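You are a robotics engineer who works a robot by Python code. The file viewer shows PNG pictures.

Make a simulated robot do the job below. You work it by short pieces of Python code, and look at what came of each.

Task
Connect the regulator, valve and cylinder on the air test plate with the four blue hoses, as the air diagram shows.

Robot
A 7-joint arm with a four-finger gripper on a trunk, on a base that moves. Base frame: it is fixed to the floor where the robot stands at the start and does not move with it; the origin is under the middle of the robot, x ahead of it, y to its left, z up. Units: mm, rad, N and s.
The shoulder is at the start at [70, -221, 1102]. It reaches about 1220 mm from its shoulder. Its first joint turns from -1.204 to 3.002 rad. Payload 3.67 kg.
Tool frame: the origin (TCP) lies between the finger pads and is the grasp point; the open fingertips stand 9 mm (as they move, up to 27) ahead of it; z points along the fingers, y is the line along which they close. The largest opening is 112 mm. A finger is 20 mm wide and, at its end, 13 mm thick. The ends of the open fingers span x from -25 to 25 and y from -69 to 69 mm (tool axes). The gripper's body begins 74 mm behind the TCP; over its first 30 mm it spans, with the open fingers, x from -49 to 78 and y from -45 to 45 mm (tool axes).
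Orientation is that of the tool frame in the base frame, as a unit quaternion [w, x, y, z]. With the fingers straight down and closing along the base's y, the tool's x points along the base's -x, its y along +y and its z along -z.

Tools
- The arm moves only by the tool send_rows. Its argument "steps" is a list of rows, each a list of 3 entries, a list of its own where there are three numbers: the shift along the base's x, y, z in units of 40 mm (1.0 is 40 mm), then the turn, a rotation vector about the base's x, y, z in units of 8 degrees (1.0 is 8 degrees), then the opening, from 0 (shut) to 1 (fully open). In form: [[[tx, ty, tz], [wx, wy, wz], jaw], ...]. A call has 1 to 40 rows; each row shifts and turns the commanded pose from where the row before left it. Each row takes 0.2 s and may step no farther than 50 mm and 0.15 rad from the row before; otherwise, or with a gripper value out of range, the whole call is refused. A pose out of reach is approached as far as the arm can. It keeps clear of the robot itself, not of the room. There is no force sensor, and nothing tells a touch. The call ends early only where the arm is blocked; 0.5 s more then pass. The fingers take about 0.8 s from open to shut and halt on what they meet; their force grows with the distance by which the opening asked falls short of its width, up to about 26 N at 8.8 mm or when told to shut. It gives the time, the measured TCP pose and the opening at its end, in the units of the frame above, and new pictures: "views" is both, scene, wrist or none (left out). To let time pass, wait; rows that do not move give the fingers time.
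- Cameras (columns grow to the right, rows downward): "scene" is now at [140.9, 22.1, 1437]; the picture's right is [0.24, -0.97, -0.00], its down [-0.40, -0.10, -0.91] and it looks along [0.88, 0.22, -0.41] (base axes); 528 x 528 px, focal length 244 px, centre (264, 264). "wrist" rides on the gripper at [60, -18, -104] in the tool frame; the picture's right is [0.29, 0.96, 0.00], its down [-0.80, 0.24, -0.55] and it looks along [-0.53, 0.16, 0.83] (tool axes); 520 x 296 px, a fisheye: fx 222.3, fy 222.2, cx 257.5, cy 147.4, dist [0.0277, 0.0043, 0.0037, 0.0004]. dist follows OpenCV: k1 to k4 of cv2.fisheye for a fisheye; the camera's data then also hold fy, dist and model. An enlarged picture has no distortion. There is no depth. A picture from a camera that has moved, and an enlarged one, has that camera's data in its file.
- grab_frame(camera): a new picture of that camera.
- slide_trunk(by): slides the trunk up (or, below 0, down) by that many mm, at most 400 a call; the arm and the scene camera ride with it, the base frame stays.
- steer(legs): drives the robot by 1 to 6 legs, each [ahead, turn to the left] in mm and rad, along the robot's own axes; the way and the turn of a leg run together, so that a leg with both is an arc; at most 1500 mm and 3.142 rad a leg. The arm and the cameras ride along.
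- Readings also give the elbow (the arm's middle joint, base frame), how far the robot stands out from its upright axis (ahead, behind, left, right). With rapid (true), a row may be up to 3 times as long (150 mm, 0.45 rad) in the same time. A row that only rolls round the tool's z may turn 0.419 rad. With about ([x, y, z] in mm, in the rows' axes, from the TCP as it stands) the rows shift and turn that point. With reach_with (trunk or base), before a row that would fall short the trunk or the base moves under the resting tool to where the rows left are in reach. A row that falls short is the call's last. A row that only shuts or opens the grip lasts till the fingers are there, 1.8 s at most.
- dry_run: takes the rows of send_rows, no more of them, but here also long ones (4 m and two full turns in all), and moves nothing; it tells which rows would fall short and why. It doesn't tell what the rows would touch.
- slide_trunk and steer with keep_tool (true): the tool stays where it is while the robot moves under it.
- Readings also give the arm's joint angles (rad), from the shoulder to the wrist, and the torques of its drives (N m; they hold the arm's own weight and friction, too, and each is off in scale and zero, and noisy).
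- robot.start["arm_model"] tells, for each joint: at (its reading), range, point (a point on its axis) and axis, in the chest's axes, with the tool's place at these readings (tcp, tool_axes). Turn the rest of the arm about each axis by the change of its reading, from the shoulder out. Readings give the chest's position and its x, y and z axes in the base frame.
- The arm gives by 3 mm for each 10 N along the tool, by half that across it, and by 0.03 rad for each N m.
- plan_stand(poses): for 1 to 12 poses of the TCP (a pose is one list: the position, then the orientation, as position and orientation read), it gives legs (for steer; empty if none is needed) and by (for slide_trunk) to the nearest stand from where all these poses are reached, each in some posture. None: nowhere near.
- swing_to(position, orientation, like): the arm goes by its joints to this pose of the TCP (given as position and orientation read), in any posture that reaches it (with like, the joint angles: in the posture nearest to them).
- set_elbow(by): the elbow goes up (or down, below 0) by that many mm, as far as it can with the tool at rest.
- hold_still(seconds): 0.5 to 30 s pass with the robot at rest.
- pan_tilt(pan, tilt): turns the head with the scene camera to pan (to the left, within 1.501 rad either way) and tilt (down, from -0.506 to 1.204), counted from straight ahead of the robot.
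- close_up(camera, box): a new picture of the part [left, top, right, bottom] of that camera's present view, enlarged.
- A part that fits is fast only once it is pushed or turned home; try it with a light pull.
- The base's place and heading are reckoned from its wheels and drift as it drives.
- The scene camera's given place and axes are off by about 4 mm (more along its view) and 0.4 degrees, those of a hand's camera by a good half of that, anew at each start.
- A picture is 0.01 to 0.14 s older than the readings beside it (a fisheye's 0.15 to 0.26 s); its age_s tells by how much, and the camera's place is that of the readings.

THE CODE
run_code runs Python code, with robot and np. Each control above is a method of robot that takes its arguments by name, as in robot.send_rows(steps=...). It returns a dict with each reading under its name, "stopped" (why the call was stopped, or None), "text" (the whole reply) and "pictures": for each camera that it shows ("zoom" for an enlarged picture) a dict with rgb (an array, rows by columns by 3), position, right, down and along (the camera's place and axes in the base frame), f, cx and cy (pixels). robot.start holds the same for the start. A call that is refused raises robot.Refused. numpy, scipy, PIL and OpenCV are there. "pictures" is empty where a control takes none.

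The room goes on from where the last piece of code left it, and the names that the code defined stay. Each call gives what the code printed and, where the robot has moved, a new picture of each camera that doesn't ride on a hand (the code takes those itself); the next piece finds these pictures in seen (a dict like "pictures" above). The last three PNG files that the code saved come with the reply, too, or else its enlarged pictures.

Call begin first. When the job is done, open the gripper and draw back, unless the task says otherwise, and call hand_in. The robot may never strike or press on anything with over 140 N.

Request:
begin()

```text
The code runs in /workdir/runs/start0.
t: 0.0
position: [635.5, -12.8, 1173.9]
orientation: [0.0, 0.0, 1.0, 0.0]
finger_gap: 111.5
joint angles: [2.88, -0.024, 0.398, 1.824, -0.089, -1.068, 0.435]
joint torques: [22.01, 11.86, 1.88, -11.39, 0.2, -0.15, 0.21]
elbow: [235.0, -194.2, 1594.3]
trunk travel left (down, up): [-550.0, 290.0]
robot x, y, heading: [-2.1, 1.8, -0.001]
stands out: [701.0, 280.0, 300.0, 300.0]
chest position: [-0.5, 0.0, 1101.3]
chest axes: [[1.0, 0.0, -0.0001], [0.0, 1.0, 0.0002], [0.0001, -0.0002, 1.0]]
head pan, tilt: [0.243, 0.426]
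at 0 s; pictures: scene
```

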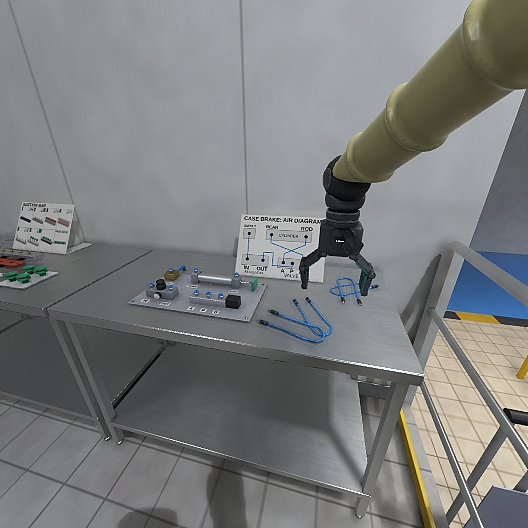

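```python
from PIL import Image
import cv2, json
print(robot.start.keys())
print(robot.start['arm_model'])
def save(p,name):
    Image.fromarray(p['rgb']).save(name)
r=robot.close_up(camera='scene',box=[228,200,340,312]); save(r['pictures']['zoom'],'a.png')
print({k:v for k,v in r['pictures']['zoom'].items() if k!='rgb'}, r['pictures']['zoom']['rgb'].shape)
r=robot.close_up(camera='scene',box=[125,225,275,375]); save(r['pictures']['zoom'],'b.png')
r=robot.close_up(camera='scene',box=[250,250,390,390]); save(r['pictures']['zoom'],'c.png')
```

```text
dict_keys(['stopped', 'text', 't', 'position', 'orientation', 'finger_gap', 'joint angles', 'joint torques', 'elbow', 'trunk travel left (down, up)', 'robot x, y, heading', 'stands out', 'chest position', 'chest axes', 'head pan, tilt', 'pictures', 'arm_model'])
{'at': [2.87997, -0.02461, 0.39776, 1.82387, -0.08954, -1.06814, 0.43424], 'range': [[-1.15192, 2.96706], [-0.40143, 2.56563], [-2.56563, 2.56563], [0.03491, 2.51327], [-2.86234, 2.86234], [-2.00713, 2.00713], [-3.00197, 3.00197]], 'point': [[69.8, -136.0, 0.1], [69.8, -221.3, 0.1], [110.2, -217.4, 150.8], [236.7, -194.2, 493.2], [376.1, -133.2, 451.2], [635.6, -12.8, 294.0], [635.6, -12.8, 239.0]], 'axis': [[0.0, -1.0, 0.0002], [0.966, 0.0, -0.2586], [0.2585, 0.0248, 0.9657], [-0.3801, 0.9216, 0.0781], [0.795, 0.3687, -0.4816], [0.4209, -0.9071, 0.0003], [0.0002, -0.0002, -1.0]], 'slides': [False, False, False, False, False, False, False], 'tcp': [635.7, -12.9, 72.5], 'tool_axes': [[-1.0, -0.0001, -0.0002], [-0.0001, 1.0, -0.0002], [0.0002, -0.0002, -1.0]]}
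{'position': array([ 140.9,   22.1, 1437. ]), 'right': array([ 2.398e-01, -9.708e-01, -2.000e-04]), 'down': array([-0.4013, -0.0989, -0.9106]), 'along': array([ 0.884 ,  0.2185, -0.4133]), 'f': 1147.9, 'cx': 169.7, 'cy': 301.7, 'age_s': 0.033} (528, 528, 3)
at 0 s; pictures: a.png, b.png, c.png
```

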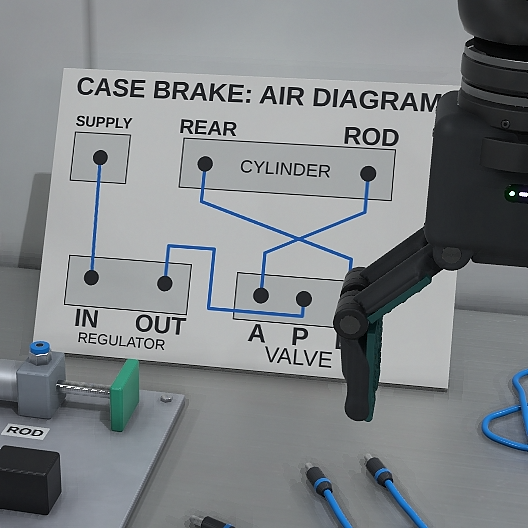

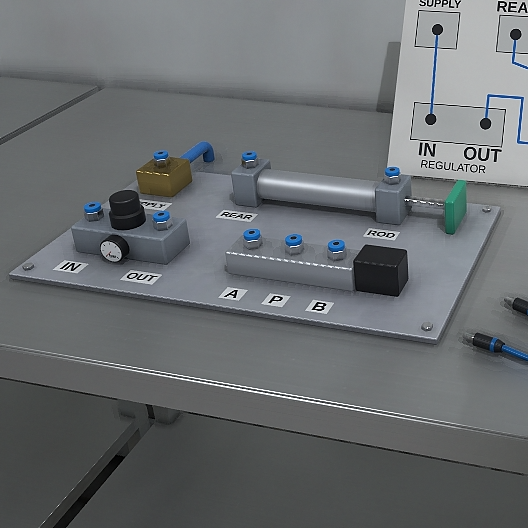

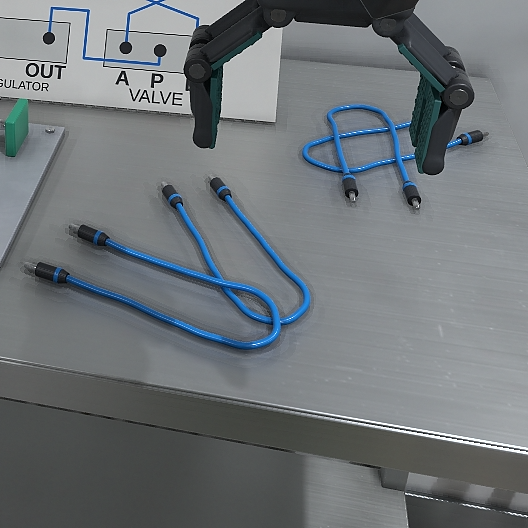

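```python
from scipy.spatial.transform import Rotation as Rot
np.set_printoptions(precision=3,suppress=True,linewidth=160)
def q2R(q): return Rot.from_quat([q[1],q[2],q[3],q[0]]).as_matrix()
def R2q(R):
    q=Rot.from_matrix(R).as_quat(); return [float(q[3]),float(q[0]),float(q[1]),float(q[2])]
r=robot.grab_frame(camera='wrist'); print(r['text']); p=r['pictures']['wrist']; print({k:v for k,v in p.items() if k!='rgb'})
Image.fromarray(p['rgb']).resize((1040,592),Image.LANCZOS).save('a.png')
print(r.keys())
```

```text
taken
{'position': array([ 575.7,  -29.9, 1278.7]), 'right': array([-0.288,  0.958, -0.   ]), 'down': array([0.797, 0.24 , 0.554]), 'along': array([ 0.531,  0.16 , -0.832]), 'f': 222.3, 'cx': 257.5, 'cy': 147.4, 'fy': 222.2, 'dist': array([0.028, 0.004, 0.004, 0.   ]), 'model': 'fisheye', 'age_s': 0.213}
dict_keys(['stopped', 'text', 'taken', 'pictures'])
at 0 s; pictures: a.png
```

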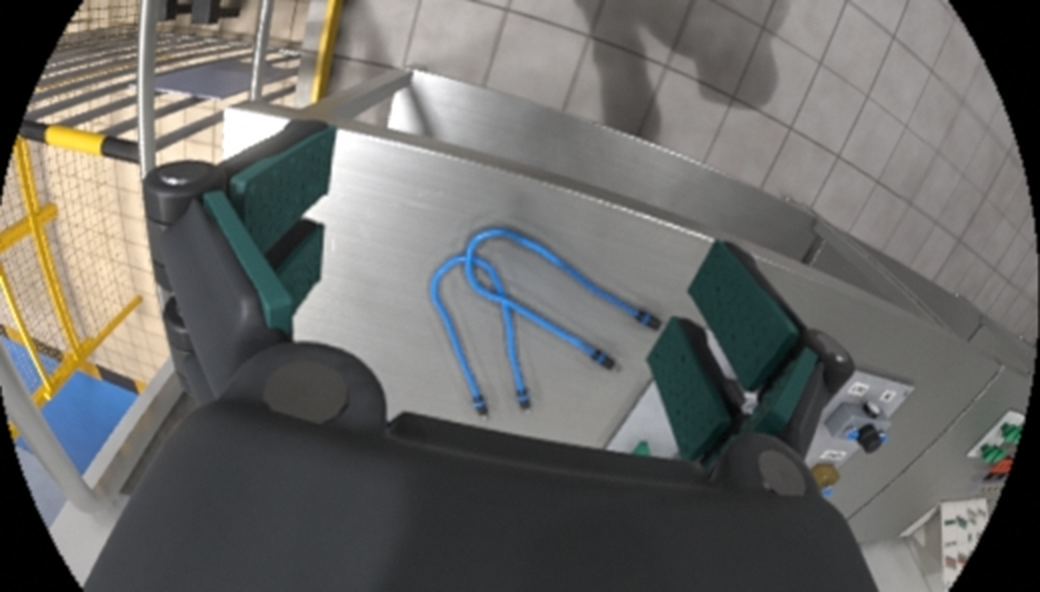

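```python
def ray(p,u,v):
    if p.get('model')=='fisheye':
        K=np.array([[p['f'],0,p['cx']],[0,p['fy'],p['cy']],[0,0,1.]])
        x=(u-p['cx'])/p['f']; y=(v-p['cy'])/p['fy']; td=np.hypot(x,y); k=p['dist']; th=td
        for _ in range(20):
            th=td/(1+k[0]*th**2+k[1]*th**4+k[2]*th**6+k[3]*th**8)
        s=np.sin(th)/max(td,1e-9); d=np.array([x*s,y*s,np.cos(th)])
    else:
        d=np.array([(u-p['cx'])/p['f'],(v-p['cy'])/p.get('fy',p['f']),1.])
    d=d[0]*np.array(p['right'])+d[1]*np.array(p['down'])+d[2]*np.array(p['along'])
    return np.array(p['position'],float),d/np.linalg.norm(d)
def proj(p,X):
    d=np.array(X,float)-p['position']; c=np.array([d@p['right'],d@p['down'],d@p['along']])
    if p.get('model')=='fisheye':
        rr=np.hypot(c[0],c[1]); th=np.arctan2(rr,c[2]); k=p['dist']; td=th*(1+k[0]*th**2+k[1]*th**4+k[2]*th**6+k[3]*th**8)
        return np.array([p['cx']+p['f']*td*c[0]/rr,p['cy']+p['fy']*td*c[1]/rr])
    return np.array([p['cx']+p['f']*c[0]/c[2],p['cy']+p.get('fy',p['f'])*c[1]/c[2]])
def onz(p,u,v,z):
    o,d=ray(p,u,v); return o+d*(z-o[2])/d[2]
def tri(obs):
    A=np.zeros((3,3)); b=np.zeros(3); rs=[ray(*o) for o in obs]
    for o,d in rs:
        M=np.eye(3)-np.outer(d,d); A+=M; b+=M@o
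    X=np.linalg.solve(A,b)
    return X,[round(float(np.linalg.norm(np.cross(X-o,d))),2) for o,d in rs]
w0=p; s0=robot.start['pictures']['scene']
zb=robot.close_up(camera='scene',box=[125,225,275,375])['pictures']['zoom']
zc=robot.close_up(camera='scene',box=[250,250,390,390])['pictures']['zoom']
print(tri([(w0,648/2,319/2),(zc,50,272)]))
print(tri([(w0,602/2,358/2),(zc,91,235)]))
print(tri([(w0,522/2,398/2),(zc,172,196)]))
print(tri([(w0,480/2,405/2),(zc,220,188)]))
print(tri([(w0,225/2,108/2),(s0,423,376)]))
```

```text
(array([801.71 , 187.679, 907.193]), [0.69, 0.69])
(array([869.595, 163.054, 904.42 ]), [1.29, 1.29])
(array([958.934,  95.151, 903.281]), [1.18, 1.18])
(array([983.783,  47.98 , 905.413]), [0.59, 0.59])
(array([ 693.819, -276.488,  900.207]), [1.17, 1.17])
at 0 s; pictures: 006_zoom.png, 007_zoom.png
```

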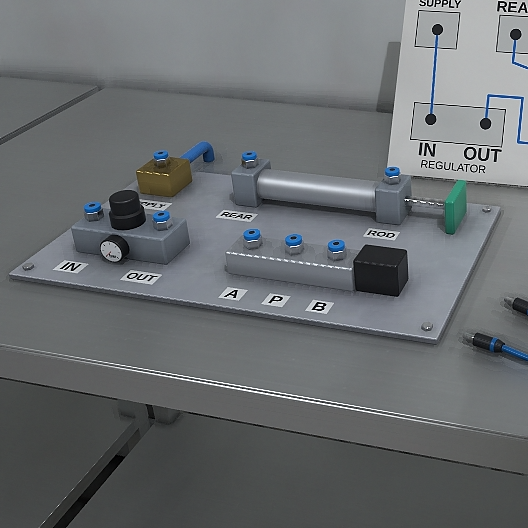

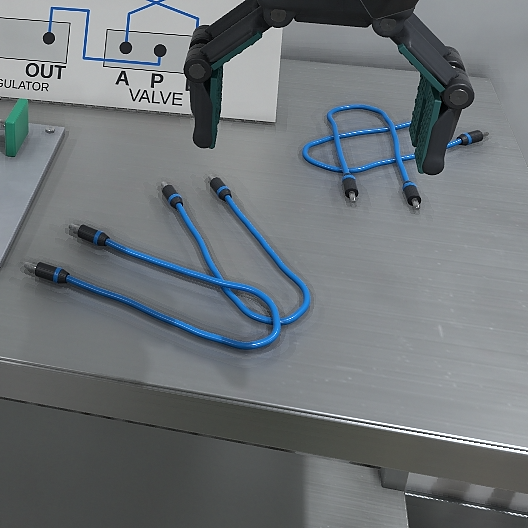

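```python
for n,uv,z in [('pl FL',(9,277),908),('pl FR',(438,340),908),('pl BR',(501,206),908),('IN',(93,206),955),('OUT',(161,214),955),('SUP',(161,155),955),('REAR',(249,155),960),('ROD',(392,170),960),('A',(252,232),955),('P',(294,237),955),('B',(337,243),955),('edge',(0,345),898),('edge',(528,442),898),('sign L',(388,176),898)]:
    print(n,onz(zb,*uv,z))
for n,uv,z in [('sign R',(275,123),898),('p1',(350,188),904),('p2',(412,194),904),('p3',(472,137),904),('far corner',(490,77),898),('bend',(306,152),901),('bend',(355,106),901)]:
    print(n,onz(zc,*uv,z))
print(onz(s0,423,376,898),onz(s0,47,309,898))
```

```text
pl FL [785.386 725.158 908.   ]
pl FR [792.844 235.181 908.   ]
pl BR [1071.108  236.751  908.   ]
IN [875.463 675.854 955.   ]
OUT [877.706 588.66  955.   ]
SUP [1015.428  678.457  955.   ]
REAR [1033.498  561.574  960.   ]
ROD [1036.8    368.054  960.   ]
A [866.231 468.921 955.   ]
P [867.532 419.64  955.   ]
B [867.162 369.509 955.   ]
edge [693.511 658.8   898.   ]
edge [690.97  124.124 898.   ]
sign L [1134.389  412.09   898.   ]
sign R [1157.995   -4.644  898.   ]
p1 [1019.635  -85.246  904.   ]
p2 [1023.234 -147.84   904.   ]
p3 [1167.105 -228.623  904.   ]
far corner [1357.914 -281.418  898.   ]
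bend [1090.687  -40.599  901.   ]
bend [1221.44  -100.604  901.   ]
[ 695.27  -276.392  898.   ] [ 693.556 1009.768  898.   ]
at 0 s; pictures: none, as the robot has not moved
```

```python
r=robot.pan_tilt(pan=1.3,tilt=0.9); save(r['pictures']['scene'],'a.png')
r=robot.pan_tilt(pan=-1.3,tilt=0.9); save(r['pictures']['scene'],'b.png'); pr=r['pictures']['scene']
r=robot.pan_tilt(pan=0,tilt=1.2); pd=r['pictures']['scene']
```

```text
at 6 s; pictures: scene, a.png, b.png
```

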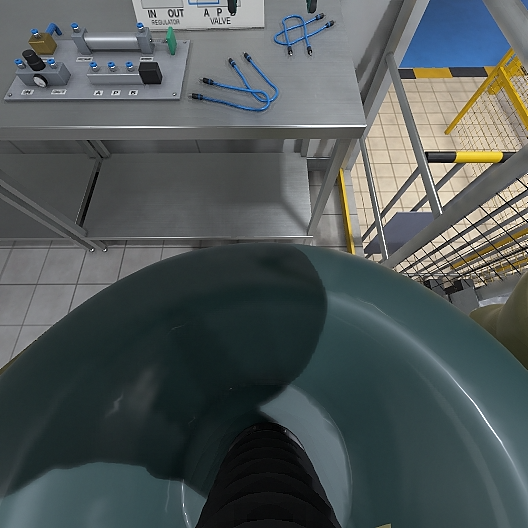

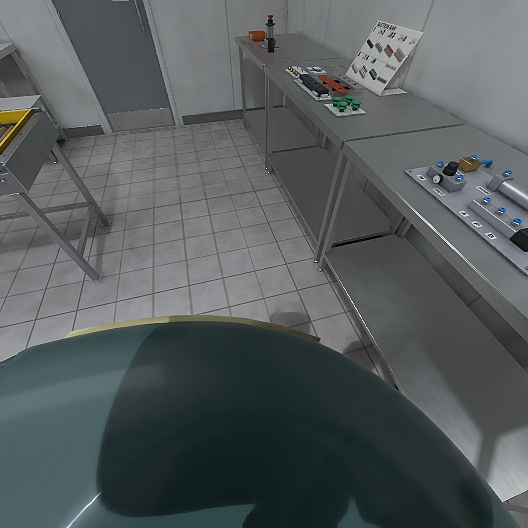

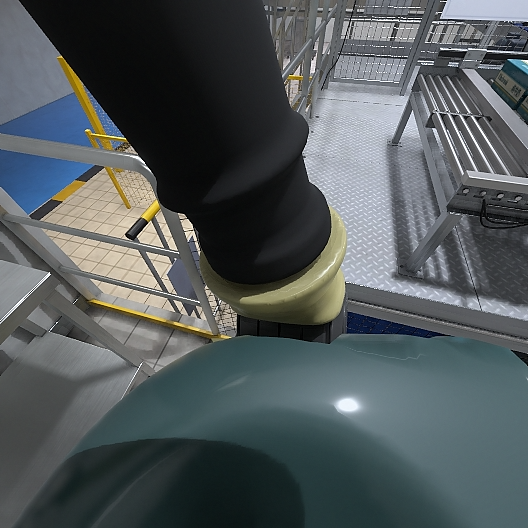

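```python
print(onz(pr,350,290,0),onz(pr,520,325,0),onz(pr,90,302,0),onz(pr,230,340,0))
r=robot.steer(legs=[[150,0.7],[0,0.75],[375,0],[0,-1.45],[90,0]]); print(r['text'])
r=robot.pan_tilt(pan=0,tilt=0.75)
```

```text
[ -250.712 -1080.311     0.   ] [-1264.727 -1102.58      0.   ] [1374.276 -530.95     0.   ] [ 407.274 -538.304    0.   ]
t: 17.1
position: [912.8, 404.5, 1172.7]
orientation: [-0.001, -0.001, 1.0, 0.0]
finger_gap: 111.5
joint angles: [2.88, -0.024, 0.396, 1.824, -0.089, -1.068, 0.433]
joint torques: [22.66, 11.96, 0.95, -11.61, 0.46, -0.09, 0.09]
elbow: [511.6, 223.2, 1594.8]
trunk travel left (down, up): [-550.0, 290.0]
robot x, y, heading: [278.4, 417.4, -0.001]
stands out: [702.0, 280.0, 300.0, 300.0]
chest position: [276.6, 417.3, 1101.7]
chest axes: [[1.0, 0.001, -0.0008], [-0.001, 1.0, 0.0006], [0.0008, -0.0006, 1.0]]
head pan, tilt: [-0.002, 1.201]
at 18 s; pictures: scene
```

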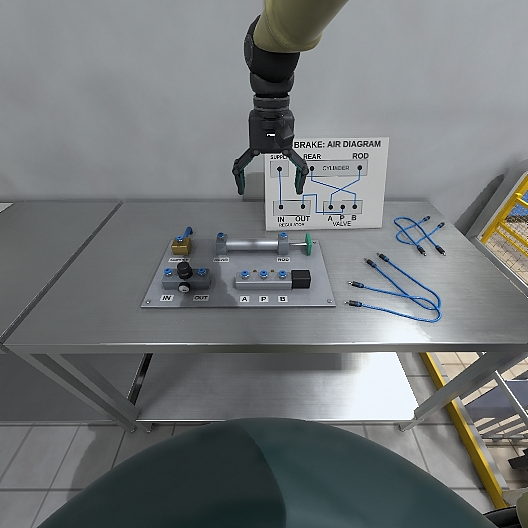

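```python
def zoom(cam,box,name=None,scale=1):
    p=robot.close_up(camera=cam,box=[float(b) for b in box])['pictures']['zoom']
    if name:
        im=Image.fromarray(p['rgb'])
        if scale!=1: im=im.resize((int(im.width*scale),int(im.height*scale)),Image.LANCZOS)
        im.save(name)
    return p
z1=zoom('scene',[260,120,390,250],'a.png')
z2=zoom('scene',[135,180,340,385],'b.png',2)
z3=zoom('scene',[335,205,460,330],'c.png',2)
print({k:v for k,v in z3.items() if k!='rgb'})
```

```text
{'position': array([ 410.1,  417.7, 1408. ]), 'right': array([-0.001, -1.   , -0.   ]), 'down': array([-0.681,  0.001, -0.732]), 'along': array([ 0.732, -0.   , -0.681]), 'f': 1028.5, 'cx': -299.9, 'cy': 249.2, 'age_s': 0.028}
at 18 s; pictures: a.png, b.png, c.png
```

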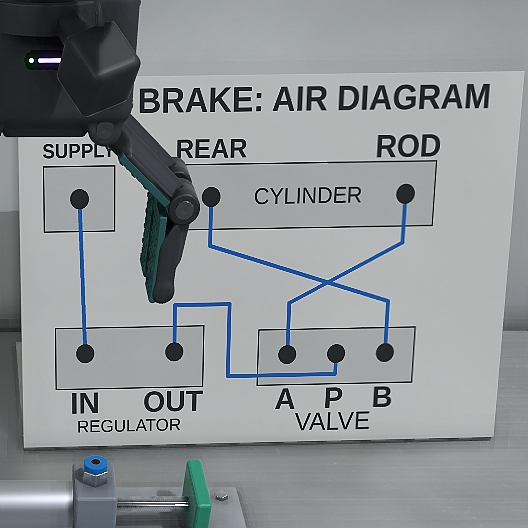

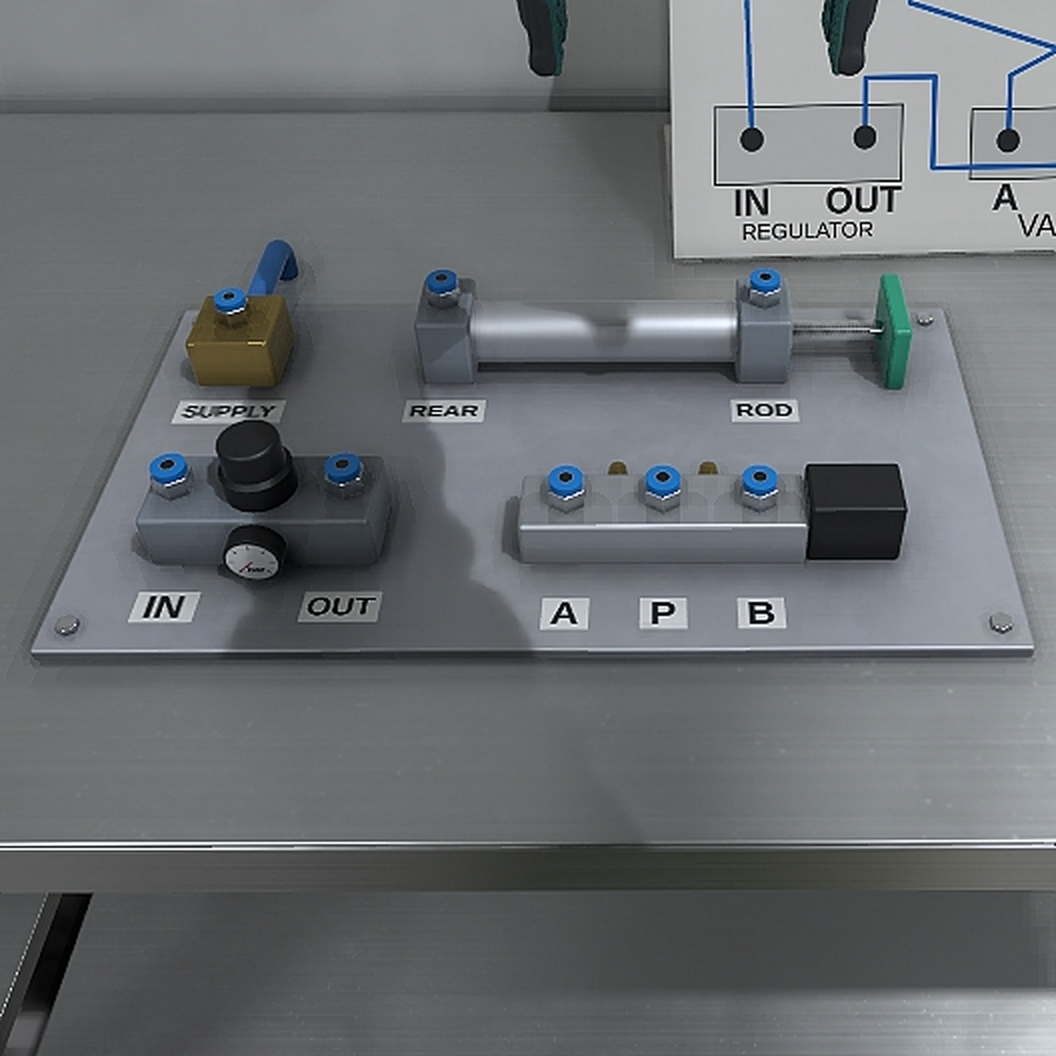

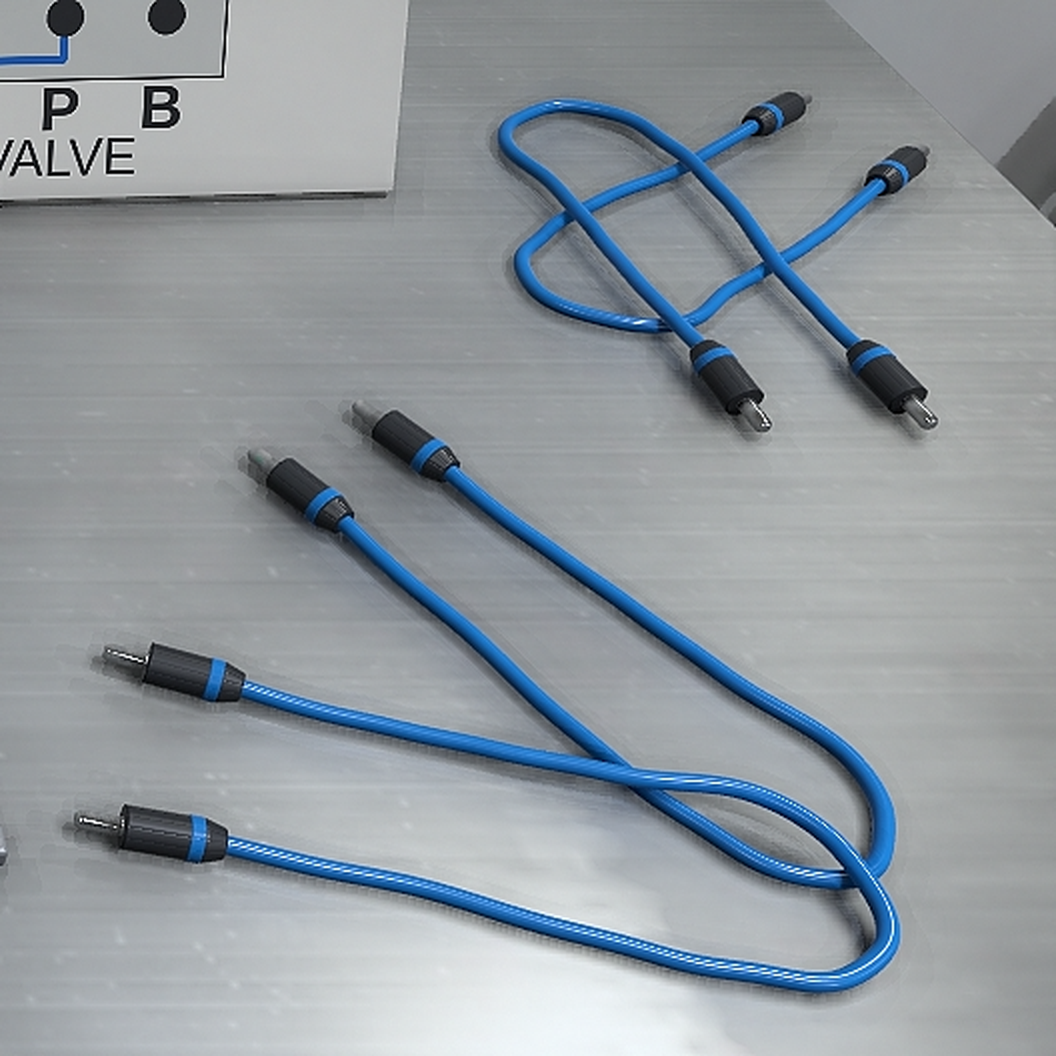

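```python
def plen(p,pts,z,s=2):
    P=np.array([onz(p,u/s,v/s,z) for u,v in pts]); return np.linalg.norm(np.diff(P,axis=0),axis=1).sum(),P
H1=[(228,846),(420,887),(520,922),(700,967),(830,984),(875,972),(893,930),(855,860),(800,810),(740,786),(620,772),(420,738),(246,688)]
H2=[(347,522),(400,575),(470,632),(540,702),(640,785),(750,858),(820,880),(870,872),(886,830),(868,775),(820,732),(720,675),(600,590),(510,520),(452,472)]
H3=[(697,343),(620,260),(560,190),(508,145),(512,115),(560,103),(630,115),(700,170),(780,265),(857,345)]
H4=[(755,125),(680,170),(620,192),(560,220),(522,255),(535,295),(590,318),(670,324),(710,308),(740,282),(820,240),(878,188)]
for H in (H1,H2,H3,H4):
    L,P=plen(z3,H,902); print(L,P[0],P[-1])
for pts in ([(76,820),(124,826),(190,838),(207,840),(228,846)],[(105,652),(148,662),(208,678),(224,682),(246,688)]):
    L,P=plen(z3,pts,906); print(P,np.linalg.norm(np.diff(P,axis=0),axis=1))
for n,uv in dict(IN=(168,464),OUT=(343,464),SUP=(231,297),REAR=(441,278),ROD=(765,278),A=(566,477),P=(662,477),B=(759,477)).items():
    print(n,onz(z2,uv[0]/2,uv[1]/2,955))
def state():
    return robot.hold_still(seconds=0.5)
r=robot.send_rows(steps=[[[0,0,0],[0,0,0],0.14]]); print(r['text'])
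zoom('scene',[228,120,316,208],'a.png',2)
r=robot.grab_frame(camera='wrist'); Image.fromarray(r['pictures']['wrist']['rgb']).resize((1040,592),Image.LANCZOS).save('b.png')
```

```text
414.2914444608905 [797.381 164.643 902.   ] [861.801 139.705 902.   ]
407.99025553291216 [940.759  79.867 902.   ] [967.232  32.495 902.   ]
392.41155324359767 [1042.483  -91.972  902.   ] [1041.165 -154.146  902.   ]
417.8546629210921 [1198.418 -190.06   902.   ] [1148.938 -219.15   902.   ]
[[804.262 210.318 906.   ]
 [801.943 196.198 906.   ]
 [797.352 177.307 906.   ]
 [796.59  172.355 906.   ]
 [794.32  166.643 906.   ]] [14.309 19.441  5.01   6.147]
[[874.204 183.831 906.   ]
 [869.71  170.774 906.   ]
 [862.612 153.023 906.   ]
 [860.854 148.301 906.   ]
 [858.23  141.903 906.   ]] [13.809 19.118  5.039  6.915]
IN [873.161 673.825 955.   ]
OUT [873.07  583.474 955.   ]
SUP [1016.312  677.408  955.   ]
REAR [1035.456  553.946  955.   ]
ROD [1035.243  355.988  955.   ]
A [863.466 467.812 955.   ]
P [863.417 418.787 955.   ]
B [863.368 369.254 955.   ]
t: 19.4
position: [913.3, 404.1, 1173.1]
orientation: [0.0, -0.001, 1.0, 0.0]
finger_gap: 16.1
joint angles: [2.88, -0.024, 0.396, 1.824, -0.089, -1.068, 0.433]
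joint torques: [22.25, 12.44, 1.47, -10.33, 0.12, -0.03, 0.16]
elbow: [513.6, 223.5, 1596.0]
joints allow a turn about the tool's z of: [0.698, -4.189]
trunk travel left (down, up): [-550.0, 290.0]
robot x, y, heading: [278.4, 417.4, -0.003]
stands out: [701.0, 280.0, 300.0, 300.0]
chest position: [275.6, 418.6, 1100.7]
chest axes: [[1.0, 0.0008, -0.0001], [-0.0008, 1.0, 0.0002], [0.0001, -0.0002, 1.0]]
head pan, tilt: [-0.002, 0.749]
at 19 s; pictures: scene, a.png, b.png
```

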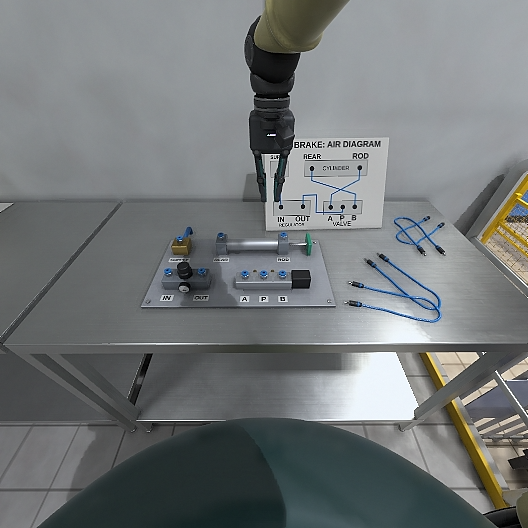

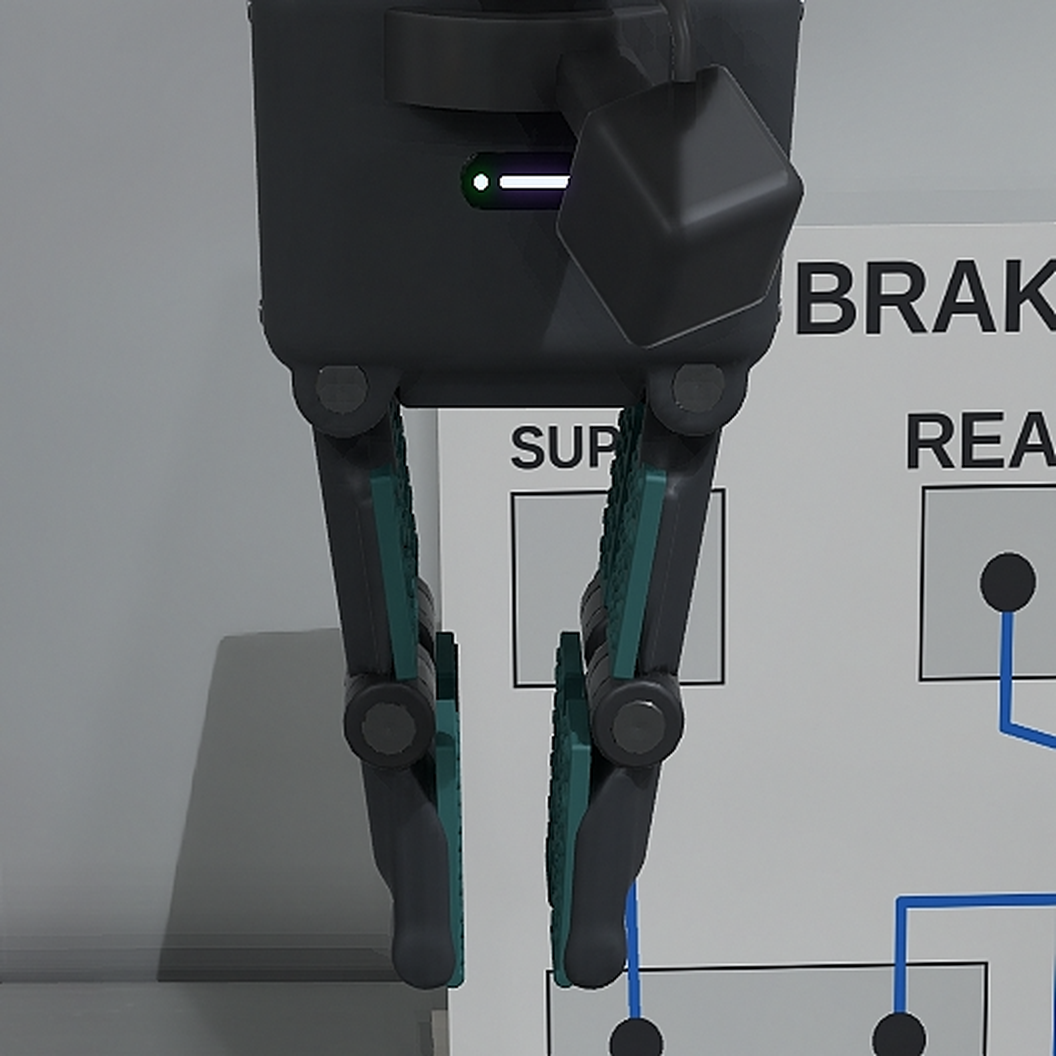

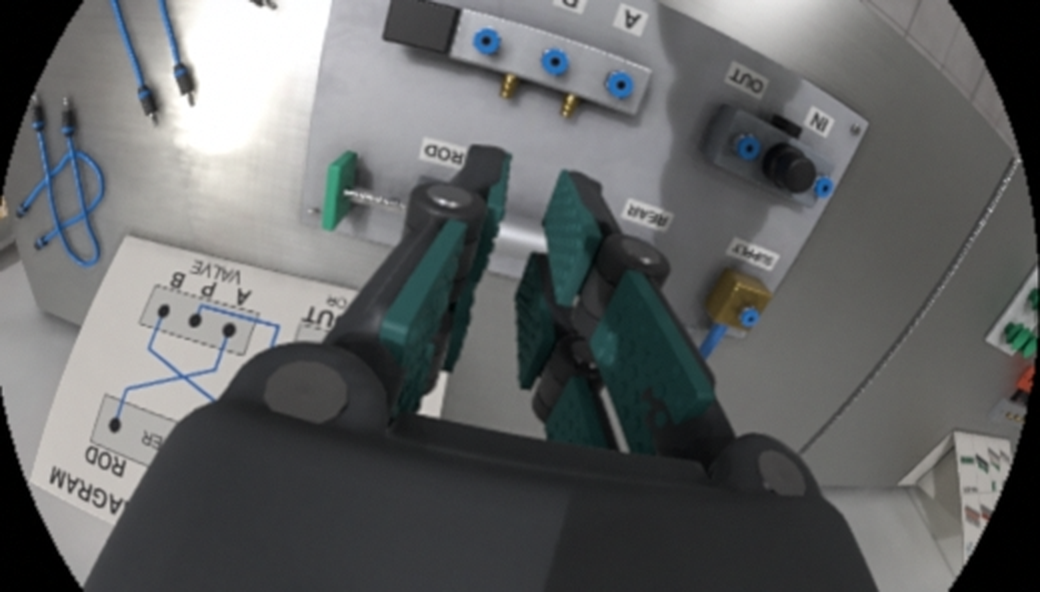

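```python
AM=robot.start['arm_model']; Q0=np.array(AM['at']); QR=np.array(AM['range']); PT=np.array(AM['point']); AX=np.array(AM['axis']); AX/=np.linalg.norm(AX,axis=1)[:,None]
T0=np.array(AM['tcp']); R0=np.array(AM['tool_axes']).T
def fk(q,full=False):
    R=np.eye(3); t=np.zeros(3); pts=[]; axs=[]
    for i in range(7):
        pts.append(R@PT[i]+t); axs.append(R@AX[i])
        Ri=Rot.from_rotvec(AX[i]*(q[i]-Q0[i])).as_matrix()
        t=R@(PT[i]-Ri@PT[i])+t; R=R@Ri
    if full: return R@T0+t,R@R0,np.array(pts),np.array(axs)
    return R@T0+t,R@R0
S={}
def upd(r):
    S['p']=np.array(r['position'],float); S['R']=q2R(r['orientation']); S['q']=np.array(r['joint angles']); S['gap']=r['finger_gap']; S['c']=np.array(r['chest position']); S['CR']=np.array(r['chest axes']).T; S['tau']=np.array(r['joint torques']); S['r']=r
    if r.get('stopped'): print('STOPPED:',r['stopped'])
    return r
upd(robot.hold_still(seconds=0.5))
p_,R_=fk(S['q']); print(S['CR']@p_+S['c'],S['p'])
from scipy.optimize import least_squares
def ik(p,R,q0,w=0.02):
    pc=S['CR'].T@(np.array(p)-S['c']); Rc=S['CR'].T@R
    def f(q):
        a,b=fk(q); return np.r_[(a-pc)/100,Rot.from_matrix(b@Rc.T).as_rotvec()*3,w*(q-q0)]
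    s=least_squares(f,np.clip(q0,QR[:,0]+.11,QR[:,1]-.11),bounds=(QR[:,0]+.1,QR[:,1]-.1))
    a,b,pts,_=fk(s.x,True)
    return s.x,np.linalg.norm(s.fun[:6]),pts@S['CR'].T+S['c']
def Rz(a): return Rot.from_euler('z',a,degrees=True).as_matrix()
def Rpick(yaw,al):
    # plug points along yaw (deg); tool tilted al deg from vertical, camera on top
    a=np.radians(al); z=np.array([np.sin(a),0,-np.cos(a)]); x=np.array([np.cos(a),0,np.sin(a)])
    return Rz(yaw)@np.c_[x,np.cross(z,x),z]
def Rins(uyaw,al):
    # plug points down; gripper body lies towards direction uyaw from the port
    return Rpick(uyaw,al-90)
print(Rins(180,60))
for name,p,R in [('pick1',(800,160,930),Rpick(80,60)),('pick2',(940,80,930),Rpick(55,60)),('pick0',(950,100,930),Rpick(0,60)),('pick4',(1190,-190,930),Rpick(-55,60)),('pickL',(950,830,930),Rpick(20,60)),('insB',(850,369,990),Rins(180,60)),('insROD',(1035,340,990),Rins(-90,60)),('insROD2',(1020,356,990),Rins(180,60)),('insSUP',(1000,677,990),Rins(180,60)),('insREAR',(1035,570,990),Rins(120,60))]:
    sols=[]
    rng=np.random.default_rng(0)
    for k in range(8):
        q0=S['q'].copy(); 
        if k: q0[4]=rng.uniform(-2.5,2.5); q0[5]=rng.uniform(-1.5,1.5); q0[6]=rng.uniform(-2.8,2.8)
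        q,e,pts=ik(p,R,q0)
        if e<0.02 and not any(np.abs(q-s).max()<0.8 for s in sols): sols.append(q); print(name,q,'elbow',pts[3].round())
```

```text
[ 911.731  405.225 1173.146] [ 913.3  404.1 1173.1]
[[-0.866  0.     0.5  ]
 [ 0.     1.    -0.   ]
 [-0.5    0.    -0.866]]
pick1 [ 2.753  0.764 -0.219  2.288  0.672 -0.695  0.658] elbow [ 519. -168. 1430.]
pick1 [ 2.609  0.364 -0.374  2.288 -2.057  1.045 -2.857] elbow [ 619.    0. 1498.]
pick1 [ 2.867  1.42   0.052  2.288  2.581  0.649 -1.307] elbow [ 403. -316. 1168.]
pick2 [ 2.717  0.933 -0.102  2.105  0.768 -0.425  0.844] elbow [ 506. -222. 1365.]
pick2 [ 2.58   0.456 -0.338  2.105 -1.774  0.892 -2.709] elbow [ 621.  -42. 1473.]
pick2 [ 2.497  1.426  0.444  2.105 -0.791 -0.432  2.225] elbow [ 427. -315. 1153.]
pick2 [ 2.733  1.073 -0.023  2.105 -2.762  0.342 -1.959] elbow [ 478. -260. 1314.]
pick0 [2.49  1.033 0.327 2.409 0.274 0.924 1.923] elbow [ 541. -243. 1300.]
pick0 [ 2.524 -0.023 -0.269  2.409 -0.325  0.961 -2.902] elbow [ 676.  200. 1504.]
pick0 [ 2.177  1.255  0.742  2.408 -2.762 -1.012 -1.536] elbow [ 513. -289. 1184.]
pick0 [ 2.422 -0.301 -0.431  2.409  2.725 -1.077  0.587] elbow [ 701.  338. 1456.]
pick4 [ 2.211  0.112 -0.332  1.532 -1.893 -0.469 -0.657] elbow [ 780.  128. 1381.]
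pick4 [ 1.986 -0.237 -0.821  1.532  0.633  0.05  -2.729] elbow [ 824.  294. 1284.]
pick4 [ 1.976 -0.246 -0.838  1.532 -2.762 -0.042  0.681] elbow [ 825.  298. 1280.]
pick4 [2.164 0.763 0.465 1.532 0.879 1.102 2.006] elbow [ 685. -150. 1290.]
pick4 [ 1.939 -0.276 -0.9    1.532  2.452 -0.052  1.799] elbow [ 828.  312. 1262.]
pickL [ 2.107 -0.301  1.025  1.714  0.831  1.061  2.121] elbow [ 774.  382. 1333.]
pickL [ 2.107 -0.301  1.025  1.714 -2.31  -1.06  -1.02 ] elbow [ 774.  382. 1333.]
insB [ 2.695  0.244  0.613  2.389 -1.673 -0.63   1.899] elbow [ 593.   93. 1548.]
insB [ 2.867 -0.059  0.422  2.389  1.52   0.259 -1.176] elbow [ 518.  243. 1591.]
insROD [ 2.277  0.578  0.725  1.758 -0.515 -0.8   -1.067] elbow [ 705.  -66. 1371.]
insROD [ 2.524 -0.041  0.023  1.759  0.731 -0.885 -2.036] elbow [ 677.  220. 1503.]
insROD [ 2.498  0.168  0.217  1.758 -2.762  0.765  1.369] elbow [ 683.  118. 1491.]
insROD [2.332 0.519 0.627 1.759 2.762 0.765 1.97 ] elbow [ 701.  -41. 1398.]
insROD2 [ 2.702 -0.224  0.176  2.029 -0.147 -0.134  0.429] elbow [ 593.  319. 1543.]
insROD2 [ 2.69  -0.162  0.219  2.029  2.525  0.16  -2.275] elbow [ 601.  289. 1546.]
insSUP [ 2.504 -0.301  0.722  1.66  -1.03  -0.648  1.504] elbow [ 659.  375. 1478.]
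insSUP [ 2.504 -0.301  0.722  1.66   2.111  0.648 -1.637] elbow [ 659.  375. 1478.]
insREAR [ 2.397 -0.301  0.633  1.466 -0.83  -1.163  2.161] elbow [ 699.  373. 1441.]
insREAR [ 2.168 -0.082  0.966  1.466  1.909  1.454 -0.801] elbow [ 784.  270. 1374.]
at 20 s; pictures: scene
```

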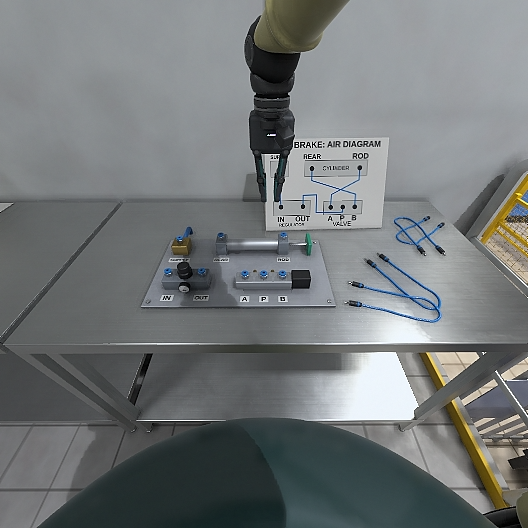

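```python
S['jaw']=0.14
def rows_to(p0,R0_,p,R,jaw,step=25,astep=0.11):
    dp=np.array(p,float)-p0; rv=Rot.from_matrix(R@R0_.T).as_rotvec()
    n=int(max(1,np.ceil(np.linalg.norm(dp)/step),np.ceil(np.linalg.norm(rv)/astep)))
    return [[(dp/n/40).tolist(),(np.degrees(rv)/n/8).tolist(),float(jaw)] for _ in range(n)]
def send(rows):
    for i in range(0,len(rows),40):
        r=upd(robot.send_rows(steps=rows[i:i+40]))
        if r.get('stopped'): return False
    return True
def rep(p=None,R=None):
    s=f"p {S['p']} gap {S['gap']} q {S['q']} trunk {S['c'][2]}"
    if p is not None: s+=f" err {S['p']-np.array(p)} {np.degrees(Rot.from_matrix(S['R']@R.T).as_rotvec())}"
    print(s)
def goto(p=None,R=None,jaw=None,step=25,astep=0.11,quiet=False):
    p=S['p'] if p is None else np.array(p,float); R=S['R'] if R is None else R
    if jaw is not None: S['jaw']=jaw
    ok=send(rows_to(S['p'],S['R'],p,R,S['jaw'],step,astep))
    if not quiet: rep(p,R)
    return ok
def dry(wps):
    p0,R_=S['p'],S['R']; rows=[]
    for p,R in wps:
        rows+=rows_to(p0,R_,p,R,S['jaw'],150,0.4); p0,R_=np.array(p,float),R
    print(robot.dry_run(steps=rows)['text'])
def grip(j):
    S['jaw']=j; send([[[0,0,0],[0,0,0],float(j)]]); print('gap',S['gap'])
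def zat(cam,X,half,name=None,scale=2,p=None):
    if p is None: p=robot.grab_frame(camera=cam)['pictures'][cam]
    u,v=proj(p,X); H,W=p['rgb'].shape[:2]
    hx=half; hy=half*H/W
    u=np.clip(u,hx,W-hx); v=np.clip(v,hy,H-hy)
    return zoom(cam,[u-hx,v-hy,u+hx,v+hy],name,scale)
Rd=Rpick(180,0)
goto([850,418,1200],Rpick(90,0))
zf=zat('scene',S['p']+[0,0,30],50,'a.png')
def toolpt(p,u,v,y):
    o,d=ray(p,u,v); o=S['R'].T@(o-S['p']); d=S['R'].T@d; return o+d*(y-o[1])/d[1]
```

```text
p [ 848.3  418.2 1201.5] gap 16.1 q [ 2.964  0.054  0.51   1.915 -0.155 -1.101  2.14 ] trunk 1100.5 err [-1.7  0.2  1.5] [-0.162  0.    -0.162]
at 23 s; pictures: scene, a.png
```

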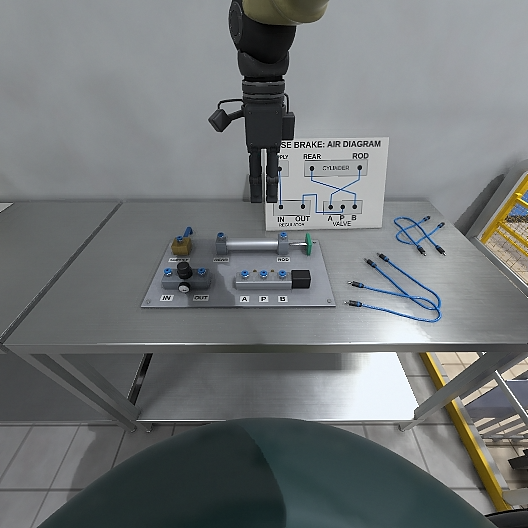

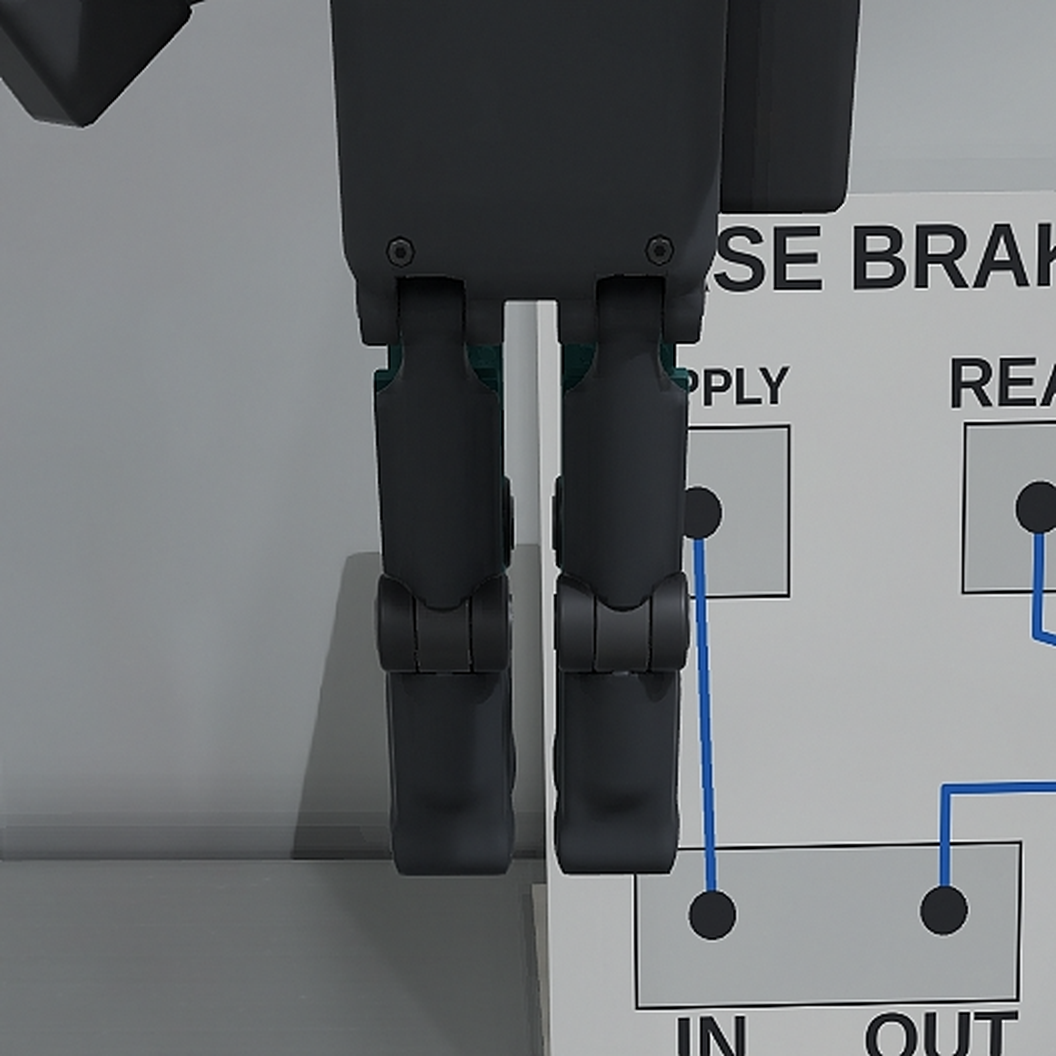

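```python
PORT=dict(IN=[873,674,955],OUT=[873,583.5,955],SUP=[1016,677,955],REAR=[1035,554,955],ROD=[1035,356,955],A=[863.5,468,955],P=[863.5,419,955],B=[863.5,369,955])
PORT={k:np.array(v,float) for k,v in PORT.items()}
goto([830,440,1080],Rpick(180,0),jaw=1.0)
def wr(name=None):
    p=robot.grab_frame(camera='wrist')['pictures']['wrist']
    if name: Image.fromarray(p['rgb']).resize((1040,592),Image.LANCZOS).save(name)
    return p
w=wr('a.png')
z=zat('wrist',PORT['P'],45,'b.png',p=w); print({k:v for k,v in z.items() if k!='rgb'},z['rgb'].shape, proj(z,PORT['P']))
z=zat('scene',PORT['P'],44,'c.png')
```

```text
p [ 831.5  440.4 1077.7] gap 111.6 q [ 2.567  0.33   0.888  2.059 -0.747 -1.063  1.157] trunk 1101.2 err [ 1.5  0.4 -2.3] [0.    0.115 0.229]
{'position': array([ 772.1,  422.9, 1182.8]), 'right': array([-0.292,  0.956, -0.002]), 'down': array([0.798, 0.245, 0.551]), 'along': array([ 0.528,  0.16 , -0.834]), 'f': 1204.5, 'cx': 421.6, 'cy': 541.7, 'age_s': 0.225} (520, 520, 3) [268.976 269.718]
at 27 s; pictures: scene, a.png, b.png, c.png
```

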